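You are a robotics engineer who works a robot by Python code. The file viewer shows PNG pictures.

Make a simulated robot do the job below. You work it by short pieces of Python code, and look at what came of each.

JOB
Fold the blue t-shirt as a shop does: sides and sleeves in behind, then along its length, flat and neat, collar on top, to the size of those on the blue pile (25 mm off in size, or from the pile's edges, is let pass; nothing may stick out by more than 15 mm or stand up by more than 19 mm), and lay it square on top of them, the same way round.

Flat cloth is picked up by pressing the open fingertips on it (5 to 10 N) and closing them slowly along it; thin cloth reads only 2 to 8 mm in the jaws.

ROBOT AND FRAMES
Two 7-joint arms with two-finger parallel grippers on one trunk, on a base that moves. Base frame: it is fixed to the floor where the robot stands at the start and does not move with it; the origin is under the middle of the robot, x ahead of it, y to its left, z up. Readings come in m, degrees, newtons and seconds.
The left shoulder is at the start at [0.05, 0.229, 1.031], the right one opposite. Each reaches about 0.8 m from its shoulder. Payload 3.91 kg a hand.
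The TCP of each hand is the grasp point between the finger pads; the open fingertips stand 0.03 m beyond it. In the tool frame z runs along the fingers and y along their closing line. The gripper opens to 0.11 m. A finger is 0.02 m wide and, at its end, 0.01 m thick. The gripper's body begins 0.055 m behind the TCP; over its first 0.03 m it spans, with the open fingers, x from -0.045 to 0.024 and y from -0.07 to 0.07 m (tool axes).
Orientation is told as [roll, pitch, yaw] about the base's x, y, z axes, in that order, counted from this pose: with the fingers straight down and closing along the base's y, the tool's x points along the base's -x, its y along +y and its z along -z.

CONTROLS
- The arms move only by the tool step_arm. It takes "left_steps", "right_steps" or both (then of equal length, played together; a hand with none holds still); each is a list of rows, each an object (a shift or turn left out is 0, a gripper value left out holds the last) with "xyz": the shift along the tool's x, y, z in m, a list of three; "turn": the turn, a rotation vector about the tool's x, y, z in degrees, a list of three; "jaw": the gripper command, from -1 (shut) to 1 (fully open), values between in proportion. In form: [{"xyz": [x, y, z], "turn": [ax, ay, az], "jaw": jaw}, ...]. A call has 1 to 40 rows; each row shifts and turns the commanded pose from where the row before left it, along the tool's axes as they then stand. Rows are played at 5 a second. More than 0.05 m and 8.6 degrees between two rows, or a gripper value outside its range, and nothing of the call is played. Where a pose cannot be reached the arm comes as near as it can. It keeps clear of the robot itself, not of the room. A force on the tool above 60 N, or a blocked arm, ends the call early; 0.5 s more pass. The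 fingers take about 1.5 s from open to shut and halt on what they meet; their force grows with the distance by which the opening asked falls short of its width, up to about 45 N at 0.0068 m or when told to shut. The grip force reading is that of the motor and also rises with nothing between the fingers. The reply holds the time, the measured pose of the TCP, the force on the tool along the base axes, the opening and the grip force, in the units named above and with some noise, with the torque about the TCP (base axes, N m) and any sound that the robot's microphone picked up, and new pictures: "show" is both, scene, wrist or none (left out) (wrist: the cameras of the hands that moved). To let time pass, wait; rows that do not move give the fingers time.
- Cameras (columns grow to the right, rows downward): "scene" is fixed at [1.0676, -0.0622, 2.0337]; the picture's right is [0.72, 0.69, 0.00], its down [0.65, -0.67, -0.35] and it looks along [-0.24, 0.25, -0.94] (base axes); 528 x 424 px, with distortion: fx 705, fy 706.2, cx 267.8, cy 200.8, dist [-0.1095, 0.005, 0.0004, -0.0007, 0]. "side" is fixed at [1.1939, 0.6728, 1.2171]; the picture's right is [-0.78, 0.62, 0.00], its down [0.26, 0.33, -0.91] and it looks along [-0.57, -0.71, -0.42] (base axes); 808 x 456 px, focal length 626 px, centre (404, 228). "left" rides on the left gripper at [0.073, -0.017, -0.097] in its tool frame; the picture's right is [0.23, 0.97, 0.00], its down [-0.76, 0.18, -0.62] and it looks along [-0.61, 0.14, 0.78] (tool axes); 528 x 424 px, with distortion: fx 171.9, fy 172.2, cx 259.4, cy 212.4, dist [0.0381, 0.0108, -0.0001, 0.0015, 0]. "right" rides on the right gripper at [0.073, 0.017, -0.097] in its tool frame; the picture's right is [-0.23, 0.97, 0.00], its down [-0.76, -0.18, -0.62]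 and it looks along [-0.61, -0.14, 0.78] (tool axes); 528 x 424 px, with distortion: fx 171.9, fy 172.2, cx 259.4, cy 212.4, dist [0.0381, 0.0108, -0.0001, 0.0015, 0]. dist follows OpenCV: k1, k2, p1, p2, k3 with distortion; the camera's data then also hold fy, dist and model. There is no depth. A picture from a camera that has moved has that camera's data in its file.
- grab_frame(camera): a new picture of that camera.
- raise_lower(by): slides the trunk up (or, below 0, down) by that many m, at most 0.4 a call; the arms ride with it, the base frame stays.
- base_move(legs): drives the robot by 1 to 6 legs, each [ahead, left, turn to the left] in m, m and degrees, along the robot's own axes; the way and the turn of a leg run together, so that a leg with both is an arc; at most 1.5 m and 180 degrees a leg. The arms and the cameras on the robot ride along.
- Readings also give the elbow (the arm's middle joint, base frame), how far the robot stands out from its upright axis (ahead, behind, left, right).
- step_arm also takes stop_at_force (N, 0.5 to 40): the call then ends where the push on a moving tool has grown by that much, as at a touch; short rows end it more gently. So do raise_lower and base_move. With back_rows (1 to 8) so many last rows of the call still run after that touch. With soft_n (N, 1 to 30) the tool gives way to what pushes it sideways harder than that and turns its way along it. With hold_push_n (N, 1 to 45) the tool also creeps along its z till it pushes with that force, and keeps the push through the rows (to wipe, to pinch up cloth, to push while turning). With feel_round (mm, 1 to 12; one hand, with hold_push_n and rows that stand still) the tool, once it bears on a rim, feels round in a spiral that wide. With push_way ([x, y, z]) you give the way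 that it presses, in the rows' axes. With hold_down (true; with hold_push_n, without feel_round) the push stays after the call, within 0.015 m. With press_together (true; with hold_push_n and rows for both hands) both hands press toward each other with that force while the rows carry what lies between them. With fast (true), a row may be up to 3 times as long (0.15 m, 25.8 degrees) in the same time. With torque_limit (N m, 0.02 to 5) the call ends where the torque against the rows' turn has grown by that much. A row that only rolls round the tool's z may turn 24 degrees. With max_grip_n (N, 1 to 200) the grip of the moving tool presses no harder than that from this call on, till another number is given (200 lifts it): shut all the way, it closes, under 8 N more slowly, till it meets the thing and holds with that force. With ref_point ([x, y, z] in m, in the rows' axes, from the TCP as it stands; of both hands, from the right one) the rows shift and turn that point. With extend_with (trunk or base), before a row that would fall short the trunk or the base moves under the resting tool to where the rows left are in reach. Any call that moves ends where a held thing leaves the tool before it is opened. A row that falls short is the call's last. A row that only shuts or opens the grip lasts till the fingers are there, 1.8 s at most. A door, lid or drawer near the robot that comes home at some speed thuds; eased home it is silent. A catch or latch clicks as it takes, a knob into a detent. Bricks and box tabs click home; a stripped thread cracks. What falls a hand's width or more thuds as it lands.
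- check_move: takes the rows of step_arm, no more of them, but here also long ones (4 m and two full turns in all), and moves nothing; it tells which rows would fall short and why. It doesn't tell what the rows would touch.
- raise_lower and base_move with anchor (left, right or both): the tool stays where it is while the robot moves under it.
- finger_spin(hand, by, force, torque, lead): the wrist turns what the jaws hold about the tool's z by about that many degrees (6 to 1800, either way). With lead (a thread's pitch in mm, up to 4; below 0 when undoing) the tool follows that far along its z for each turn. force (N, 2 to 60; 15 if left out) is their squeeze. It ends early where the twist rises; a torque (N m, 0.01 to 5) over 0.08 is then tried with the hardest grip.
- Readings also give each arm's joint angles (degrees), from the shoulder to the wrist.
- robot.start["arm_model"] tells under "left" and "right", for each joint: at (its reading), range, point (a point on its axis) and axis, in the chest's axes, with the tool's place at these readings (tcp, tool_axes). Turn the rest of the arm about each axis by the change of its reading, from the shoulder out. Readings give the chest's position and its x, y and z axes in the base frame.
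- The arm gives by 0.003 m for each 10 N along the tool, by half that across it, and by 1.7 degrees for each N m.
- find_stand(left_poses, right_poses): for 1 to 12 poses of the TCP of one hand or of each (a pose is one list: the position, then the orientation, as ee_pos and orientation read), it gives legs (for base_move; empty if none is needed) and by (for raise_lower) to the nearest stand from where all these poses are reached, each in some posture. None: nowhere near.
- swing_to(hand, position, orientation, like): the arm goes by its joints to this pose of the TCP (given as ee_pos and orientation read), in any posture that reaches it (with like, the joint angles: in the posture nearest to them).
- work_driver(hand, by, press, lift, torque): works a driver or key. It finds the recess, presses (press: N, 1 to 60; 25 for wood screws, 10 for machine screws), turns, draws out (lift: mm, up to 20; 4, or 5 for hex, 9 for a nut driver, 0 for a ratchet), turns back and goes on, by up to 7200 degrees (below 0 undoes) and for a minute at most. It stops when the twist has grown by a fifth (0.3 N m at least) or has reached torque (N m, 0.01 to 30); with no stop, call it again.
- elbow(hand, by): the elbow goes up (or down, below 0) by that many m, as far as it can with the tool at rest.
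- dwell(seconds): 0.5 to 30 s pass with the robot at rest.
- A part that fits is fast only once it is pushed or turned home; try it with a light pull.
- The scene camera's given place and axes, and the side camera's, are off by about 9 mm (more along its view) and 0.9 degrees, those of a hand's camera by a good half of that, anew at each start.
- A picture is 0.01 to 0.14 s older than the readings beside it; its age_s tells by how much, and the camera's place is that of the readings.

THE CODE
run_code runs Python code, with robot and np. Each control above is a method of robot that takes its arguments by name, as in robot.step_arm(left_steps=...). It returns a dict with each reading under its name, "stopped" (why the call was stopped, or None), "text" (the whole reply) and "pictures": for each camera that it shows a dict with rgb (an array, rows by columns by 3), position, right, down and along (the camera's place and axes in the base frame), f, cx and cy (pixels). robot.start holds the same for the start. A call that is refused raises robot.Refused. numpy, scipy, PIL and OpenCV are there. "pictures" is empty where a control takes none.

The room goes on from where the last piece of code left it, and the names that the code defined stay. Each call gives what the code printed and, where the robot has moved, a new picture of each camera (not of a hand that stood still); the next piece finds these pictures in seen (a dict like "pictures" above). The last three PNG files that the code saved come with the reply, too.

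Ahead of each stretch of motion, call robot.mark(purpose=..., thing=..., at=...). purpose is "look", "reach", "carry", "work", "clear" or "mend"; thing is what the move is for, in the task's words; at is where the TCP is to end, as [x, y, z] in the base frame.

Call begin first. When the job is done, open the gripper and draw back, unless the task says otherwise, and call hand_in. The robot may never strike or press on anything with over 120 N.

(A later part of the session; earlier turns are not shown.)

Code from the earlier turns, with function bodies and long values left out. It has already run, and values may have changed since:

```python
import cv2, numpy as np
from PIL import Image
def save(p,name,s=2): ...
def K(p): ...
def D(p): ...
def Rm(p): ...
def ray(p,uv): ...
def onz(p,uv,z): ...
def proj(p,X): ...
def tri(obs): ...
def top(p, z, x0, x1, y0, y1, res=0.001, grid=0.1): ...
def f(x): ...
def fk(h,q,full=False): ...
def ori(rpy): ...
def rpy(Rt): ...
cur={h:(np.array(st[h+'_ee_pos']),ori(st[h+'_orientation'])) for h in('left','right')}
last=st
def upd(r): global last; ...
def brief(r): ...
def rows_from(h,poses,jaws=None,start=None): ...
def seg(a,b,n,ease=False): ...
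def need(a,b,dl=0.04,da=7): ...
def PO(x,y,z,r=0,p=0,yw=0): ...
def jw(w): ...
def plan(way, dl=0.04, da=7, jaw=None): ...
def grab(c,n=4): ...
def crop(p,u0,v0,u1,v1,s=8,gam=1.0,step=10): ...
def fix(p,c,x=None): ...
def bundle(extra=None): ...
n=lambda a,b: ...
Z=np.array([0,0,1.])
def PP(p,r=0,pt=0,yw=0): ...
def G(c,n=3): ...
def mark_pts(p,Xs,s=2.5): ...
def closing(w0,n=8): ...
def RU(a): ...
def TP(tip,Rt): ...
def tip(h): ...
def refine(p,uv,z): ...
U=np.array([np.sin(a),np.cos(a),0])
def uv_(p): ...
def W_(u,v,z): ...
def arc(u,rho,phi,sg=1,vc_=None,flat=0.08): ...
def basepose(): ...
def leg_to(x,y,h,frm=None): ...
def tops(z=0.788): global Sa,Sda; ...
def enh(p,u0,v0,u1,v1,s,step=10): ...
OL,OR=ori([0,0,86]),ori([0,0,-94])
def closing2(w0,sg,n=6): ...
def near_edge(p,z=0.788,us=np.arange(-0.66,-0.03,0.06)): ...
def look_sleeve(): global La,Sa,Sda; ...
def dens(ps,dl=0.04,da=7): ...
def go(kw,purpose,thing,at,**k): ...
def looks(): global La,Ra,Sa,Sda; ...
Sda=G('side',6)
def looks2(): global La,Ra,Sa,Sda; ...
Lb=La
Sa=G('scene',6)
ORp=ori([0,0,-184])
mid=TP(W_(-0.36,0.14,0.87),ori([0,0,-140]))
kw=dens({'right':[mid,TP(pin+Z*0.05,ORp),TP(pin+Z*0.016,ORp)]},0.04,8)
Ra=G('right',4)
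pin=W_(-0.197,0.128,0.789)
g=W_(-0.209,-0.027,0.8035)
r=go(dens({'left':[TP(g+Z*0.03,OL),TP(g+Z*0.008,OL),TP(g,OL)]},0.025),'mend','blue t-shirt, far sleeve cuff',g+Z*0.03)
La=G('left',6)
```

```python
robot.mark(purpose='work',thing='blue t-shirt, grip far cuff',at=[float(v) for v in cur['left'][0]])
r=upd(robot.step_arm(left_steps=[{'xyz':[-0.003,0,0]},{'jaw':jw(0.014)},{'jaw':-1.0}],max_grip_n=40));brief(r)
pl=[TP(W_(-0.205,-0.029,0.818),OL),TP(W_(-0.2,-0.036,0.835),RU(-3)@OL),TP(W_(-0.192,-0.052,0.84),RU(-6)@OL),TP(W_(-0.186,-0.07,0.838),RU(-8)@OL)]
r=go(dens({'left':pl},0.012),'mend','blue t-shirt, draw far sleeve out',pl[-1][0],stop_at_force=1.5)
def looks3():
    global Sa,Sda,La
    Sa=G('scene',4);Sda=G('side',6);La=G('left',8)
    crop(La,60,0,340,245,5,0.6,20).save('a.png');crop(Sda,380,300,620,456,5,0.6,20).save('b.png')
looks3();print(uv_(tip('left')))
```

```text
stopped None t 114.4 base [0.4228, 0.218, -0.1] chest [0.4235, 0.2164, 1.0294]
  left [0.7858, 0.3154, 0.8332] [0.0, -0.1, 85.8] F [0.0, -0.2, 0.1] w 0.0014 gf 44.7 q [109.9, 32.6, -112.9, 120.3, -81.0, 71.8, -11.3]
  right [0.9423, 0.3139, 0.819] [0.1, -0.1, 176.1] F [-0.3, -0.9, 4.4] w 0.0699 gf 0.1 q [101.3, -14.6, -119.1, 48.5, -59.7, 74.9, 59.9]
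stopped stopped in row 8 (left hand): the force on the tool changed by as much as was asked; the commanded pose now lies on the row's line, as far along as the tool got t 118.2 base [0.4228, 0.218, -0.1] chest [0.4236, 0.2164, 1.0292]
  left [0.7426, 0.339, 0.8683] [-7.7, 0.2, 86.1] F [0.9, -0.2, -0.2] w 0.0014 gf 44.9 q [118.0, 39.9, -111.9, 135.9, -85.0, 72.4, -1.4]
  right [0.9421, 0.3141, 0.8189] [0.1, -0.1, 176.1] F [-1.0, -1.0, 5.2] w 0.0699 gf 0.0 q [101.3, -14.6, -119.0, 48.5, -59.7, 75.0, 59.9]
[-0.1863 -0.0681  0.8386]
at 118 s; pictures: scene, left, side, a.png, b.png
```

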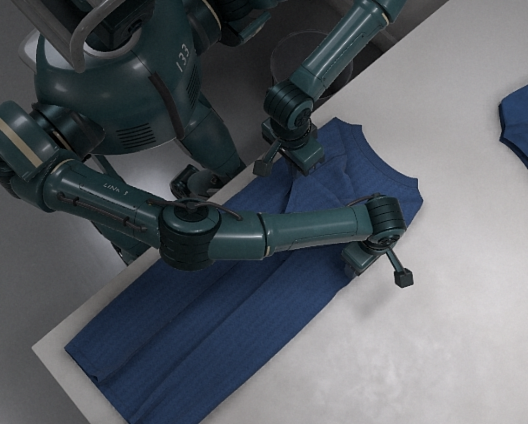

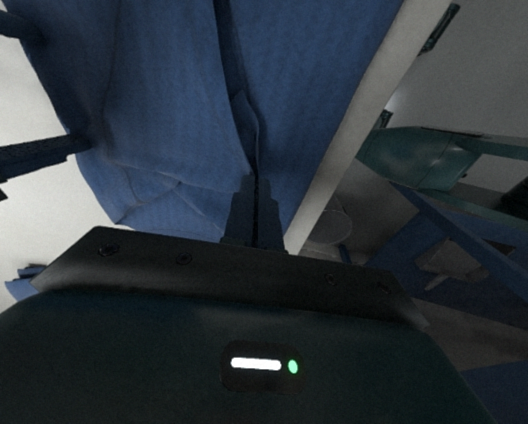

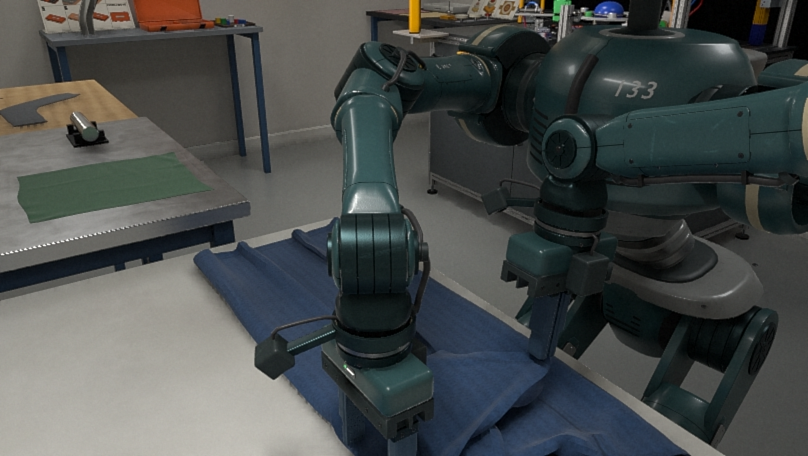

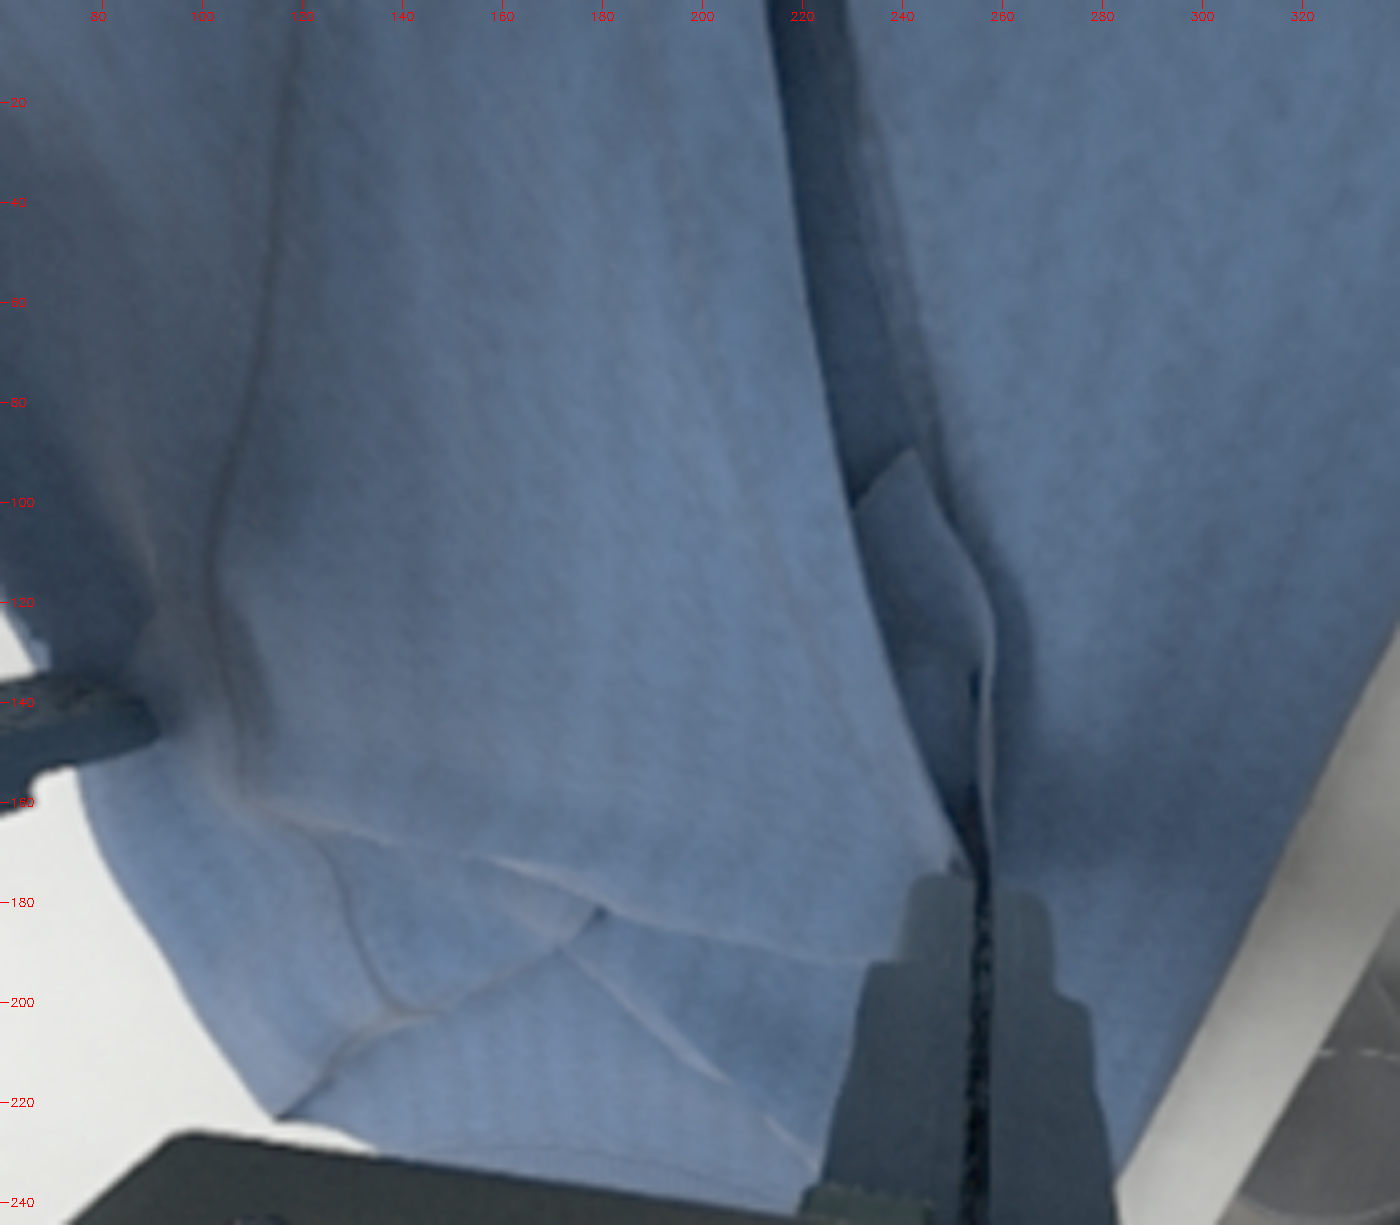

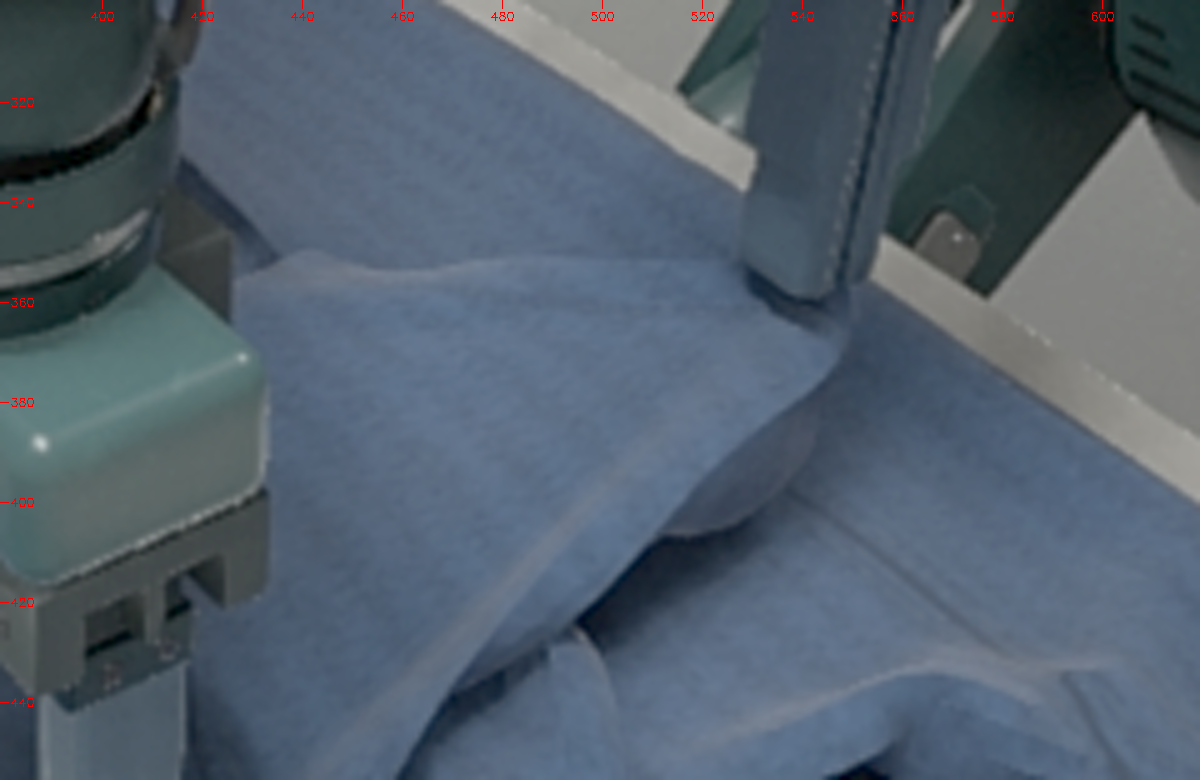

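```python
pl=[TP(W_(-0.19,-0.06,0.856),RU(-8)@OL),TP(W_(-0.203,-0.052,0.868),RU(-8)@OL),TP(W_(-0.216,-0.05,0.866),RU(-8)@OL)]
r=go(dens({'left':pl},0.01),'mend','blue t-shirt, untuck far sleeve',pl[-1][0]);looks3()
```

```text
stopped None t 119.8 base [0.4228, 0.218, -0.1] chest [0.4235, 0.2165, 1.0292]
  left [0.7585, 0.3085, 0.8954] [-8.0, -0.3, 86.1] F [0.3, 0.2, 0.2] w 0.0014 gf 44.0 q [119.3, 33.6, -107.4, 129.4, -79.4, 74.7, -2.1]
  right [0.9421, 0.3141, 0.8189] [0.1, -0.1, 176.1] F [-0.6, -1.3, 4.8] w 0.0699 gf 0.0 q [101.3, -14.6, -119.0, 48.5, -59.7, 75.0, 59.9]
at 120 s; pictures: scene, left, side, a.png, b.png
```

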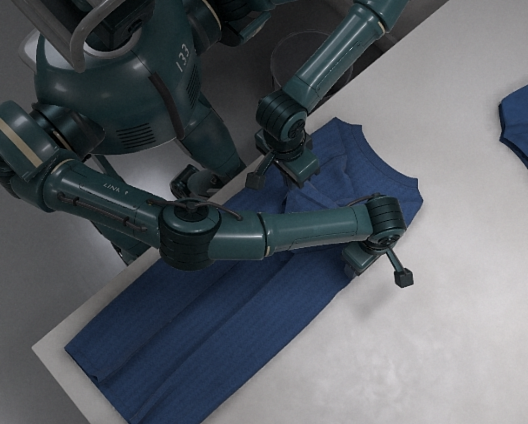

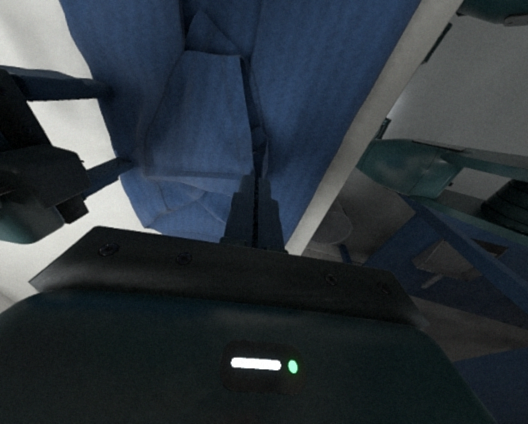

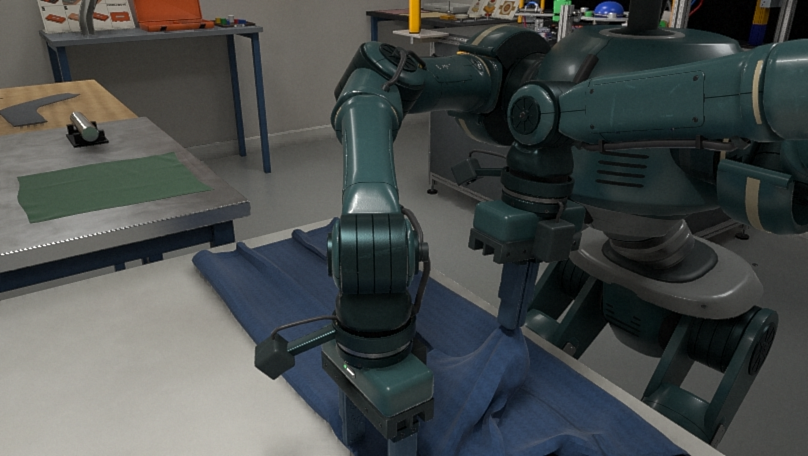

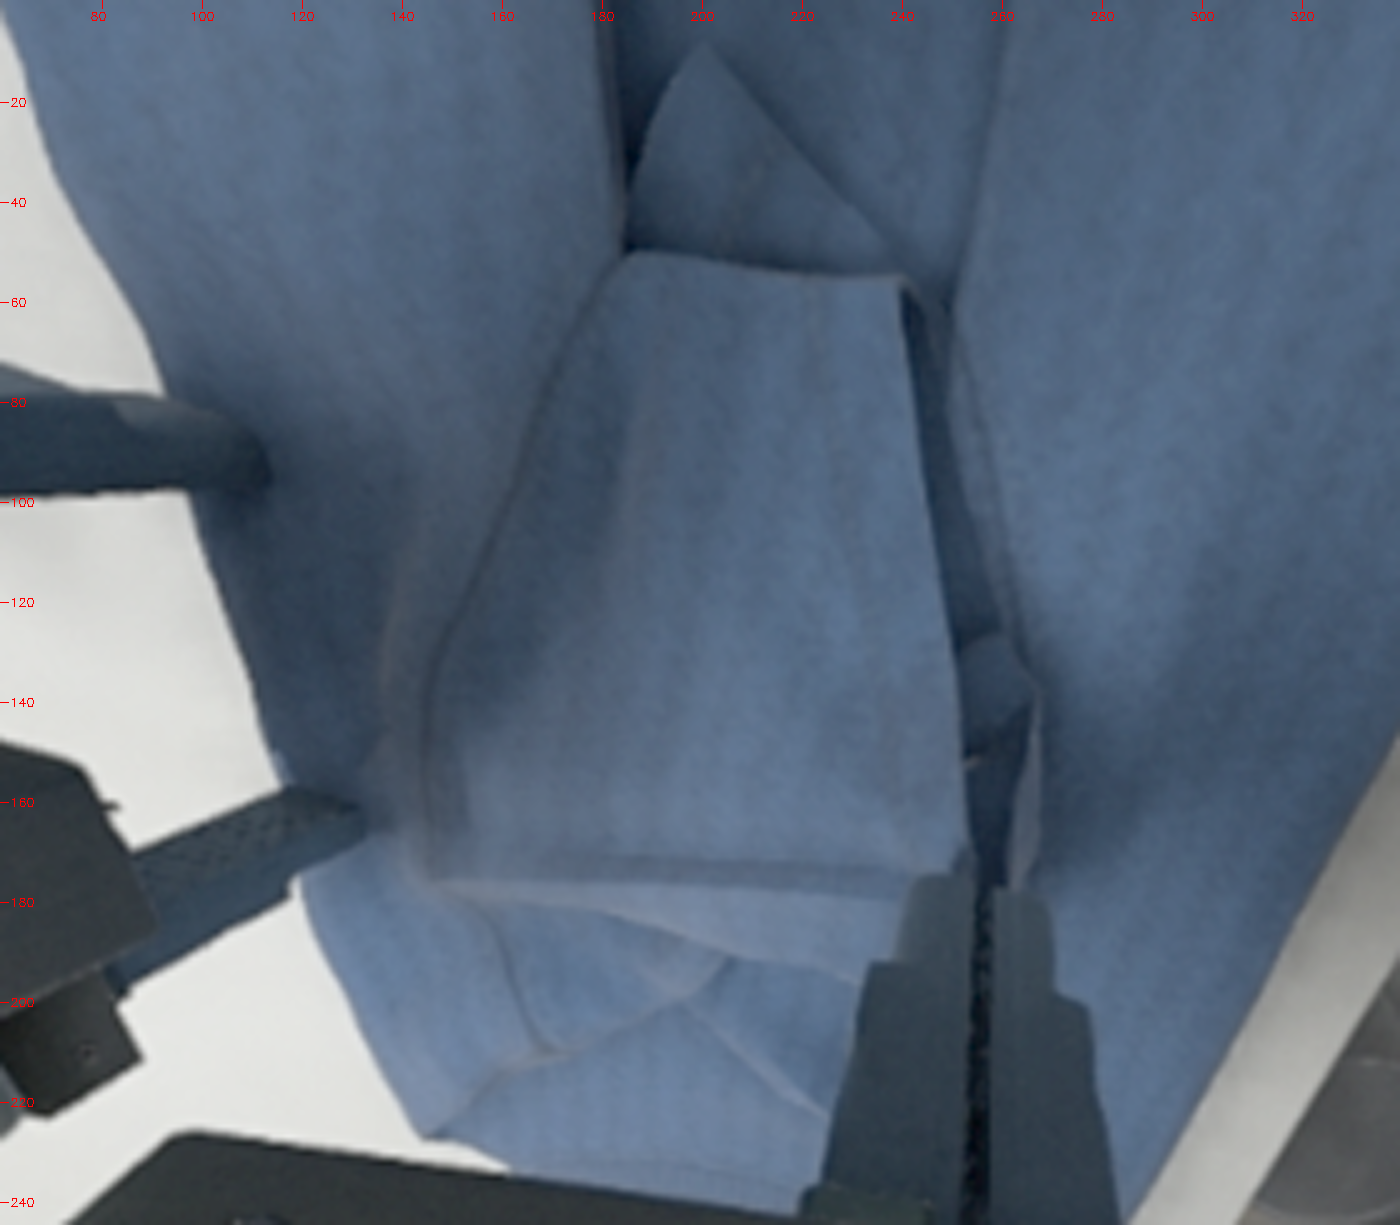

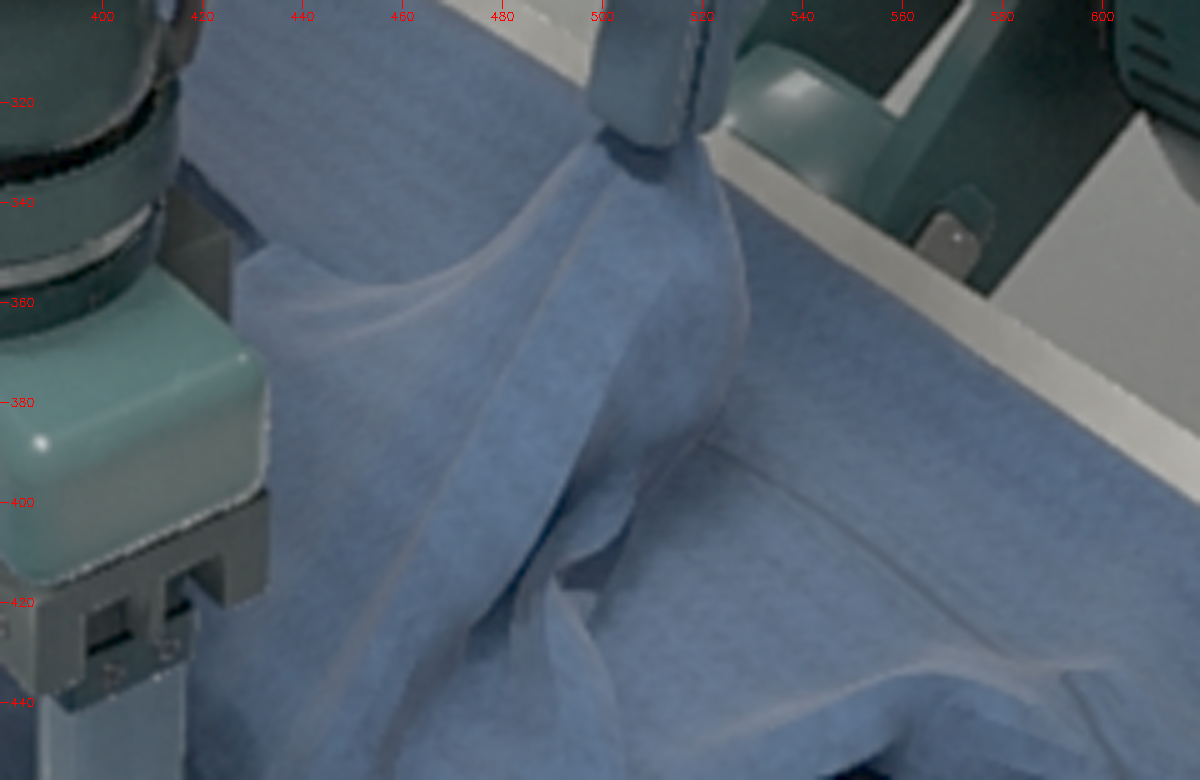

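```python
Q=RU(-8)@OL
pl=[TP(W_(-0.195,-0.054,0.866),Q),TP(W_(-0.172,-0.058,0.856),Q),TP(W_(-0.168,-0.063,0.842),Q),TP(W_(-0.178,-0.066,0.828),Q),TP(W_(-0.198,-0.066,0.815),Q),TP(W_(-0.219,-0.062,0.806),Q)]
r=go(dens({'left':pl},0.014),'work','blue t-shirt, lay far sleeve flat',pl[-1][0]);looks3()
```

```text
stopped None t 122.7 base [0.4228, 0.218, -0.1] chest [0.4235, 0.2165, 1.0291]
  left [0.7457, 0.3053, 0.8359] [-8.0, 0.2, 86.1] F [0.5, 0.3, 0.1] w 0.0014 gf 45.2 q [112.0, 31.4, -112.4, 132.7, -91.3, 70.2, 5.4]
  right [0.9422, 0.3141, 0.8189] [0.1, -0.1, 176.1] F [-0.3, -1.1, 5.0] w 0.0699 gf 0.0 q [101.3, -14.6, -119.0, 48.5, -59.7, 75.0, 59.9]
at 123 s; pictures: scene, left, side, a.png, b.png
```

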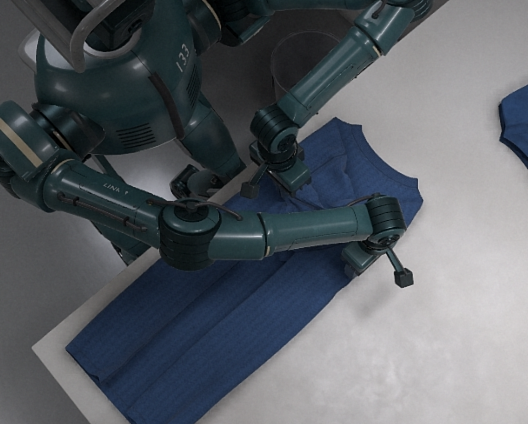

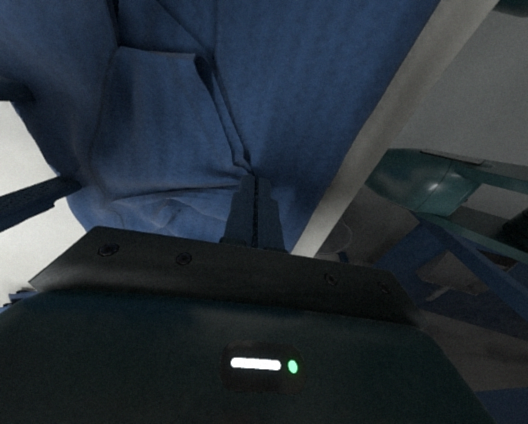

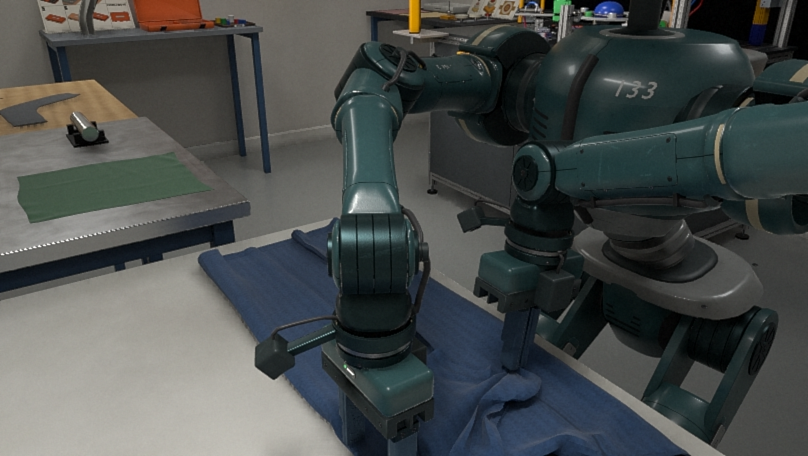

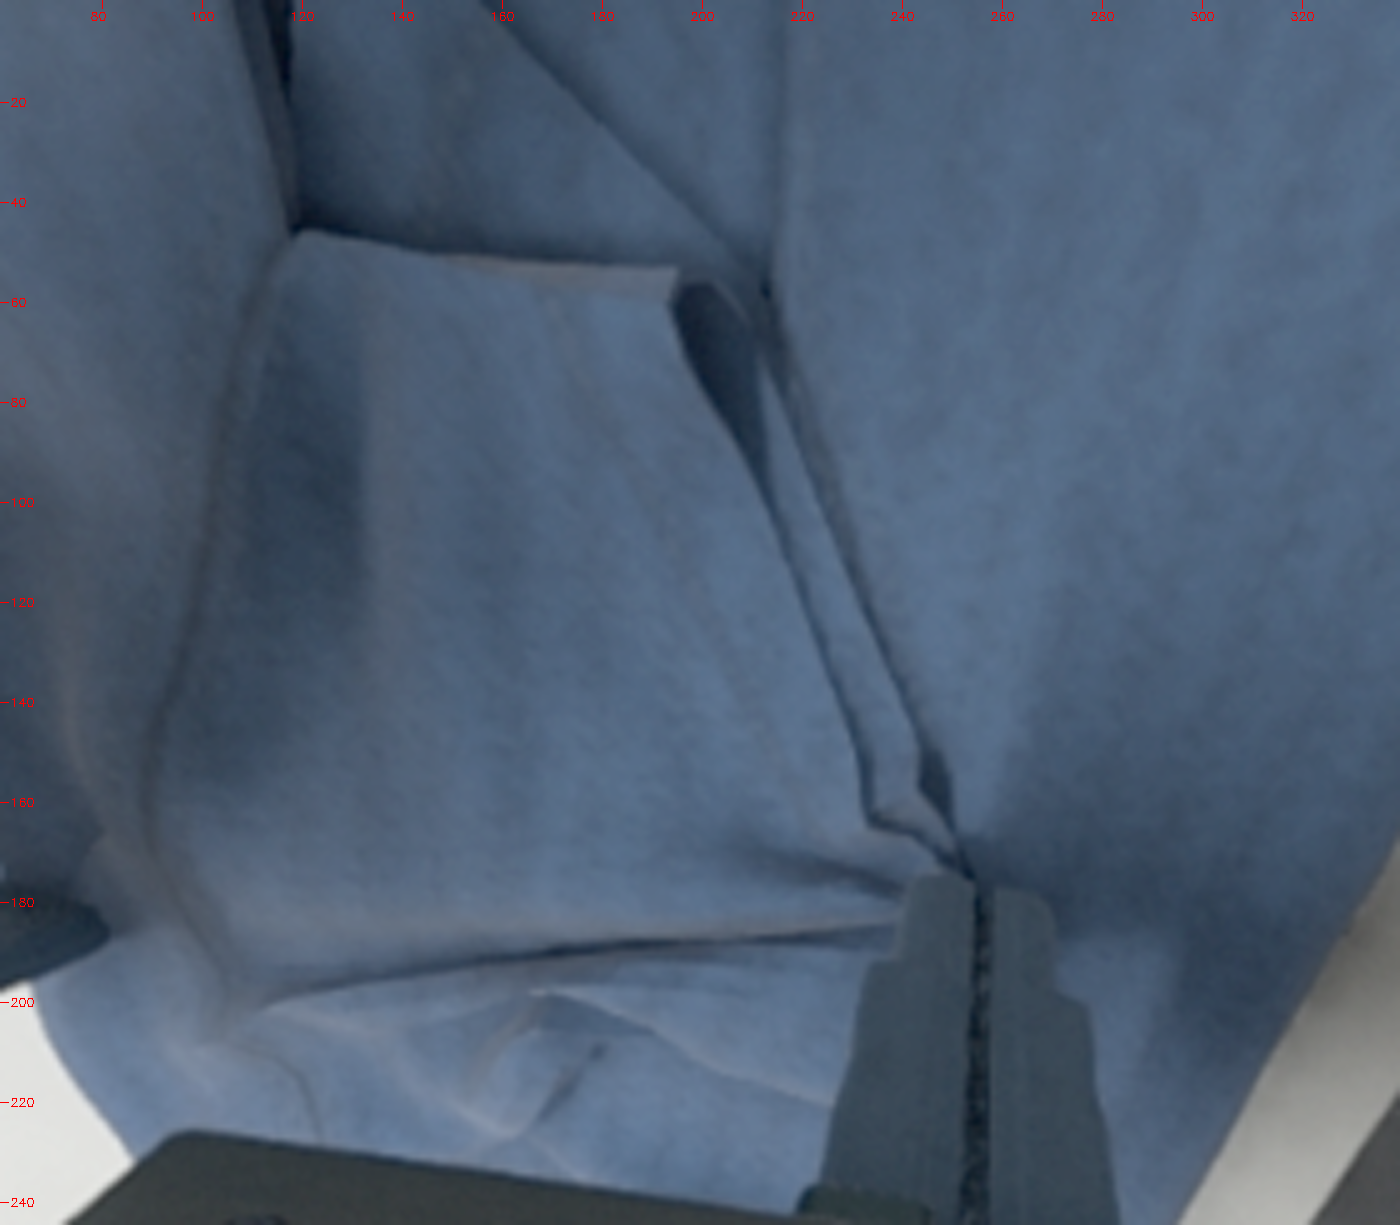

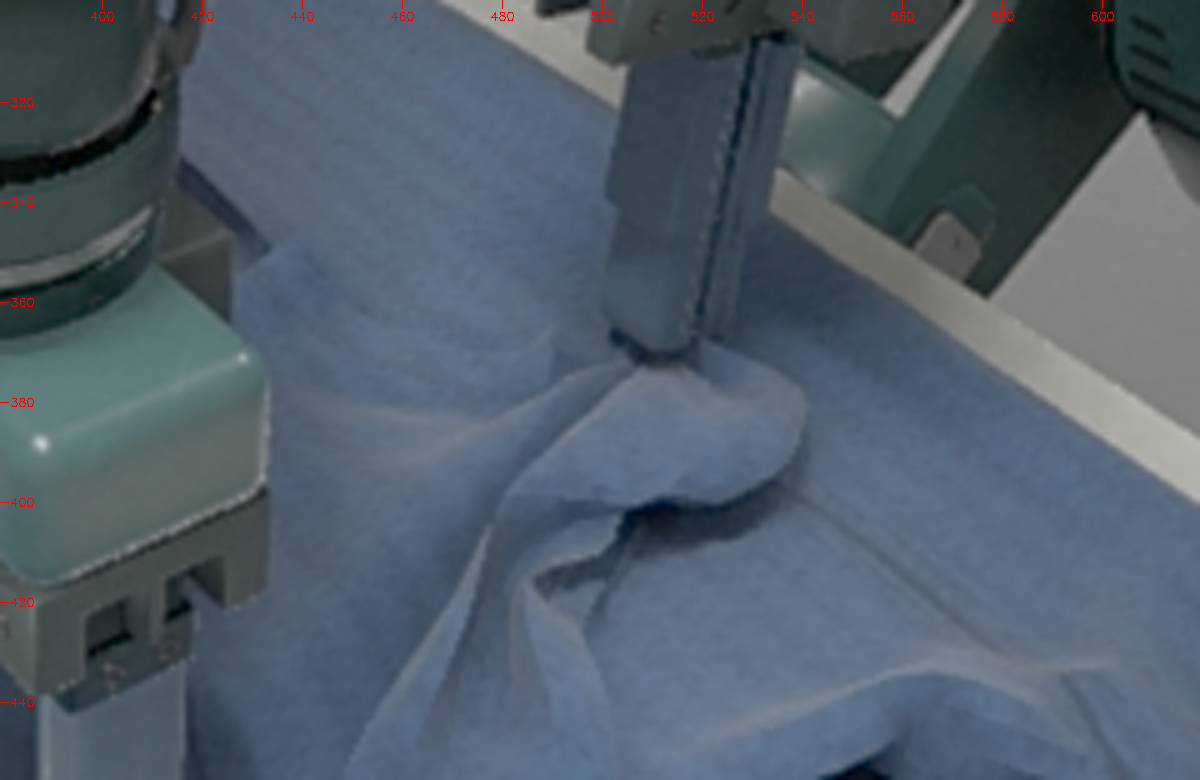

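```python
look_sleeve()
brief(last)
print(uv_(tip('left')),uv_(tip('right')))
Image.fromarray(cv2.resize(La['rgb'],None,fx=2.5,fy=2.5,interpolation=cv2.INTER_CUBIC)).save('c.png')
```

```text
stopped None t 122.7 base [0.4228, 0.218, -0.1] chest [0.4235, 0.2165, 1.0291]
  left [0.7457, 0.3053, 0.8359] [-8.0, 0.2, 86.1] F [0.5, 0.3, 0.1] w 0.0014 gf 45.2 q [112.0, 31.4, -112.4, 132.7, -91.3, 70.2, 5.4]
  right [0.9422, 0.3141, 0.8189] [0.1, -0.1, 176.1] F [-0.3, -1.1, 5.0] w 0.0699 gf 0.0 q [101.3, -14.6, -119.0, 48.5, -59.7, 75.0, 59.9]
[-0.2197 -0.0625  0.8062] [-0.1972  0.1286  0.7889]
at 123 s; pictures: a.png, b.png, c.png
```

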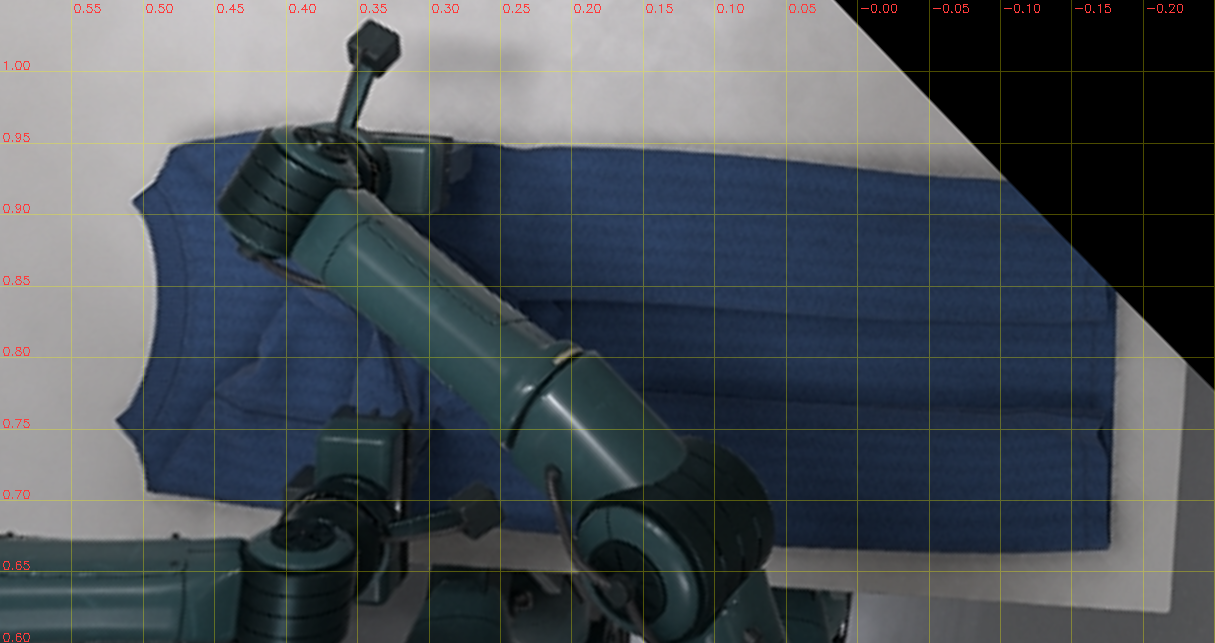

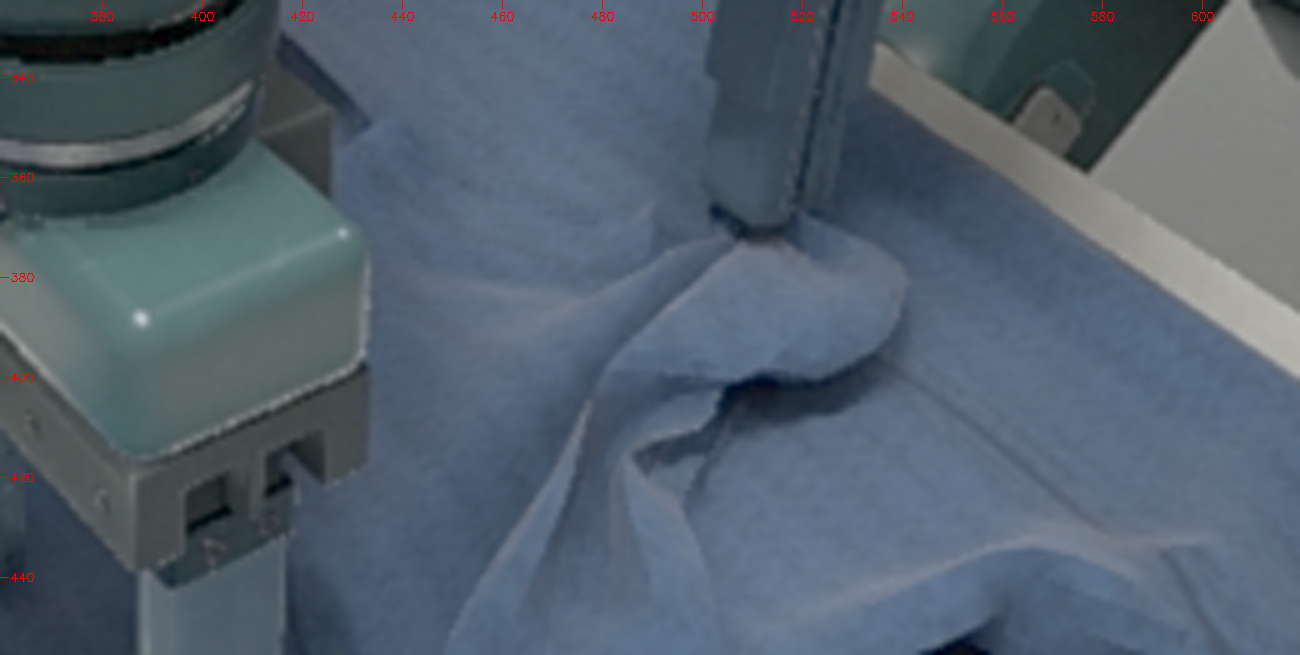

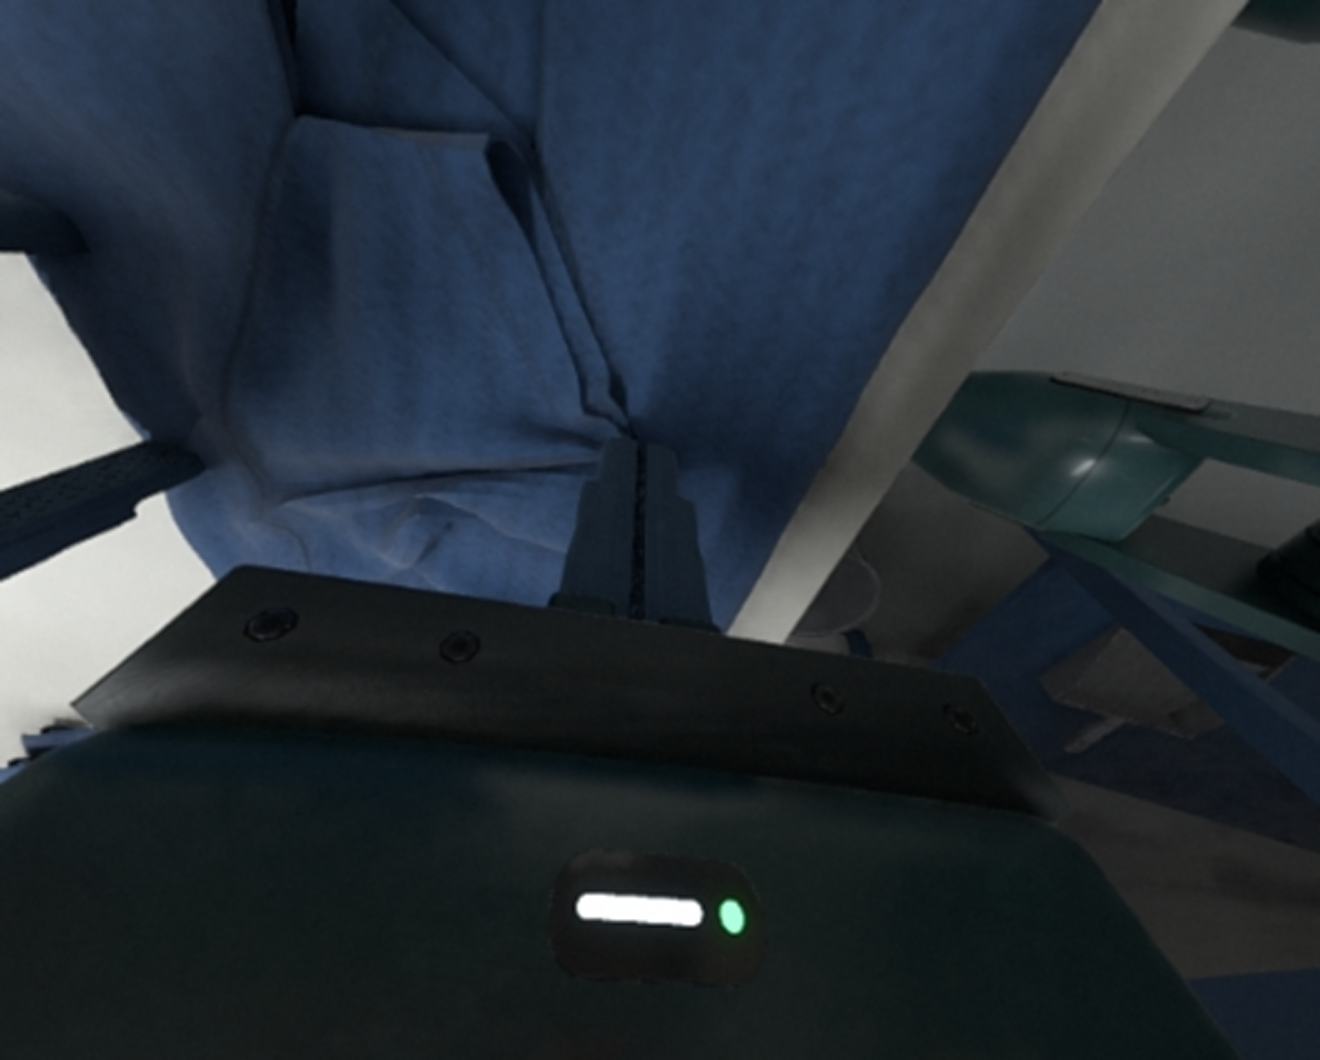

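```python
Rl=cur['left'][1];t0=tip('left')
ps=[TP(t0-Z*0.005,Rl),TP(t0-Z*0.005,Rl),TP(t0-Z*0.005,Rl),TP(t0+Z*0.01,Rl),TP(t0+Z*0.04-U*0.005,RU(-4)@OL),TP(t0+Z*0.07-U*0.01,OL)]
kw={'left_steps':rows_from('left',ps,[None,jw(0.012),jw(0.024),jw(0.03),jw(0.035),jw(0.04)])}
r=go(kw,'clear','blue t-shirt sleeve',ps[-1][0])
look_sleeve()
Image.fromarray(cv2.resize(La['rgb'],None,fx=2.5,fy=2.5,interpolation=cv2.INTER_CUBIC)).save('c.png')
```

```text
stopped None t 125.3 base [0.4228, 0.218, -0.1] chest [0.4236, 0.2164, 1.0286]
  left [0.75, 0.2951, 0.9057] [-0.3, 0.0, 85.8] F [0.1, 0.1, 0.0] w 0.0405 gf 0.0 q [117.7, 31.3, -104.3, 124.3, -70.1, 77.7, -6.2]
  right [0.9426, 0.3138, 0.8188] [0.1, -0.1, 176.1] F [-0.1, -1.3, 5.0] w 0.0699 gf 0.2 q [101.4, -14.6, -119.0, 48.5, -59.7, 75.0, 59.9]
at 125 s; pictures: scene, left, side, a.png, b.png, c.png
```

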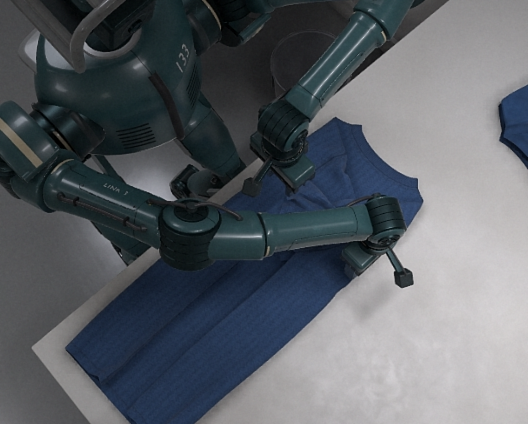

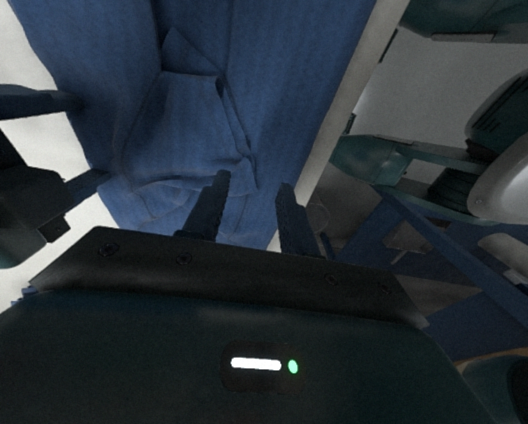

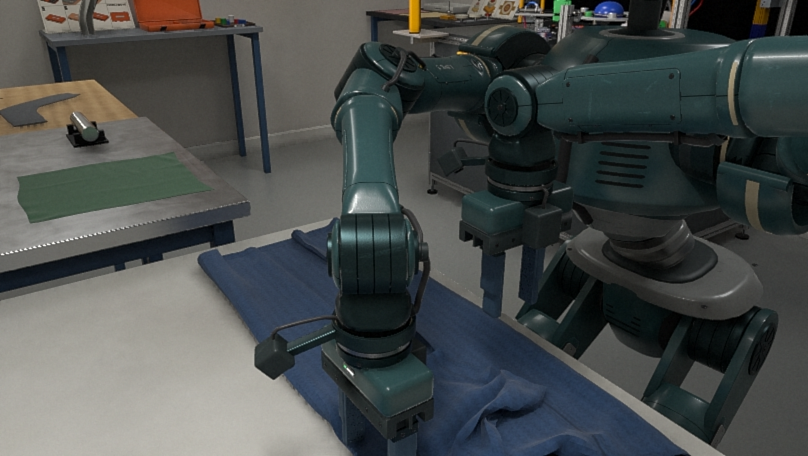

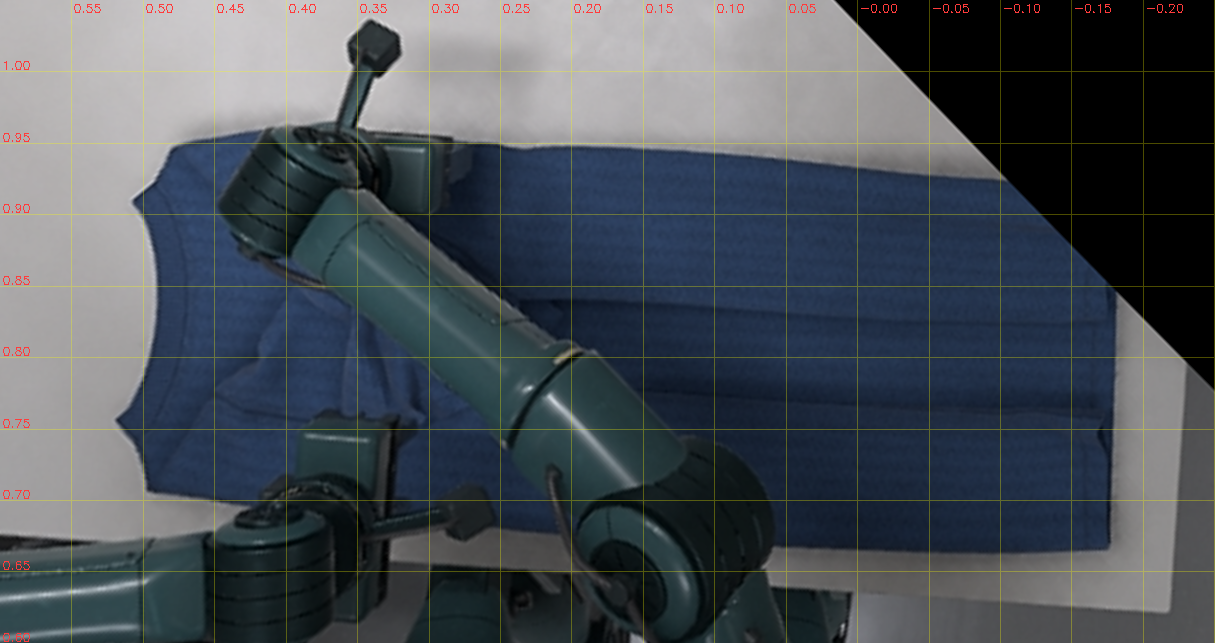

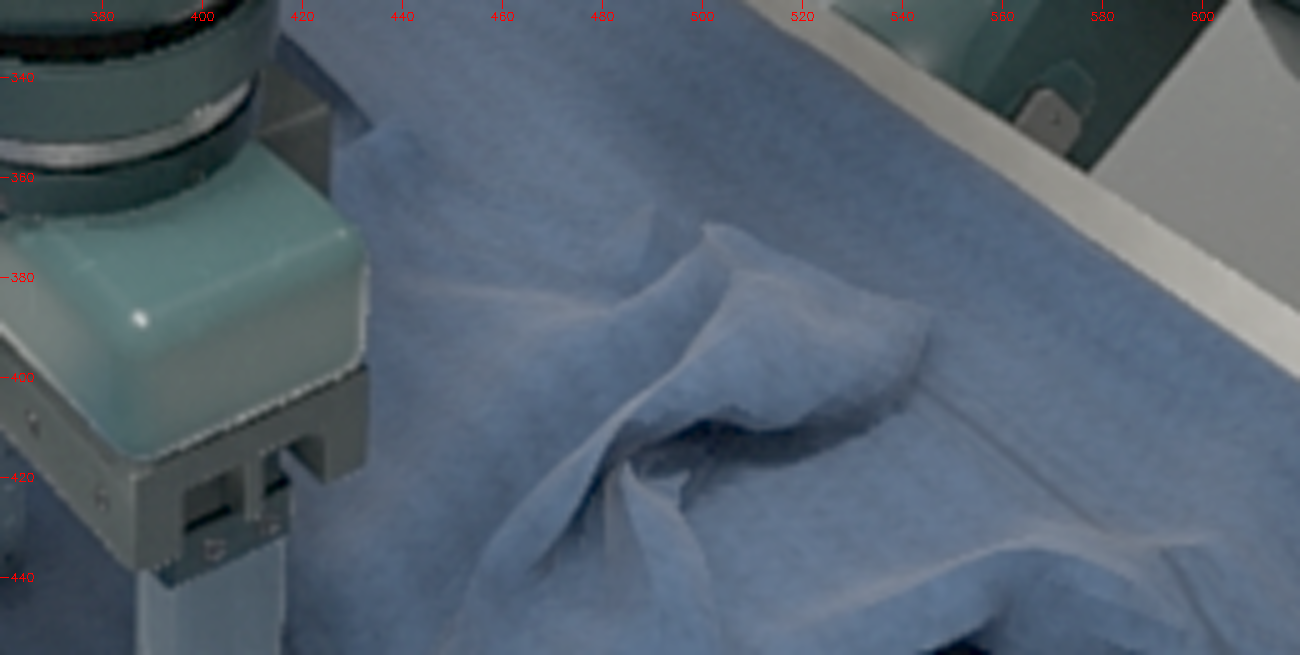

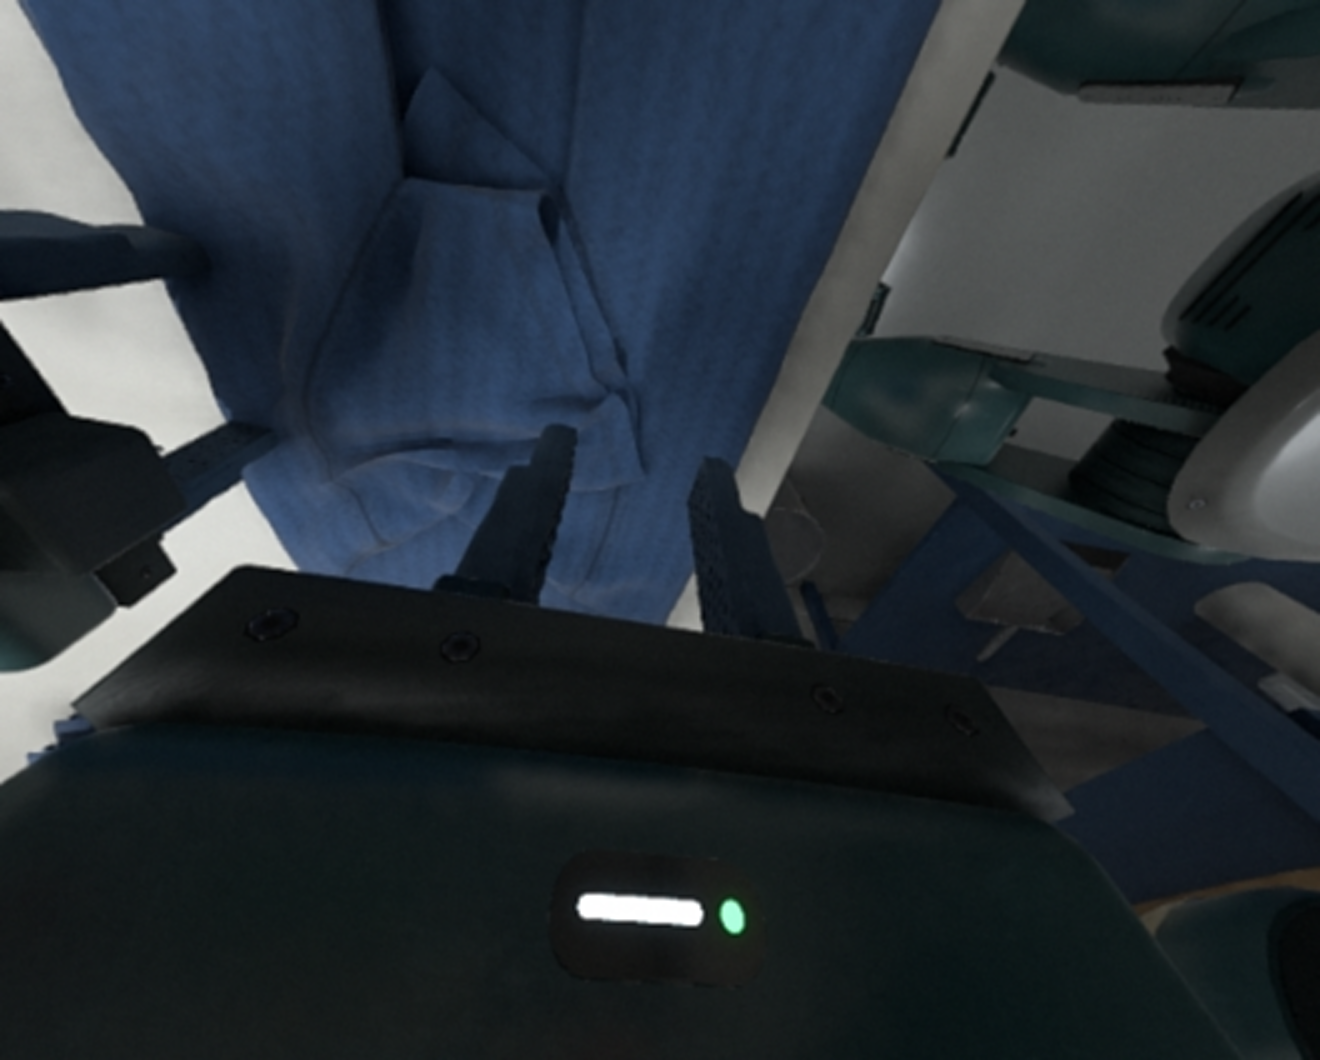

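```python
La=G('left',10);Ra=G('right',10)
crop(La,100,140,280,250,7,0.6,10).save('a.png');crop(Sda,430,350,620,456,7,0.6,10).save('b.png')
Image.fromarray(cv2.resize(Ra['rgb'],None,fx=2.5,fy=2.5,interpolation=cv2.INTER_CUBIC)).save('c.png')
print(uv_(tri([(La,(257,191)),(Sda,(546,386))])[0]),tri([(La,(257,191)),(Sda,(546,386))])[1])
```

```text
[-0.1796 -0.0712  0.7979] [0.0003, 0.0003]
at 125 s; pictures: a.png, b.png, c.png
```

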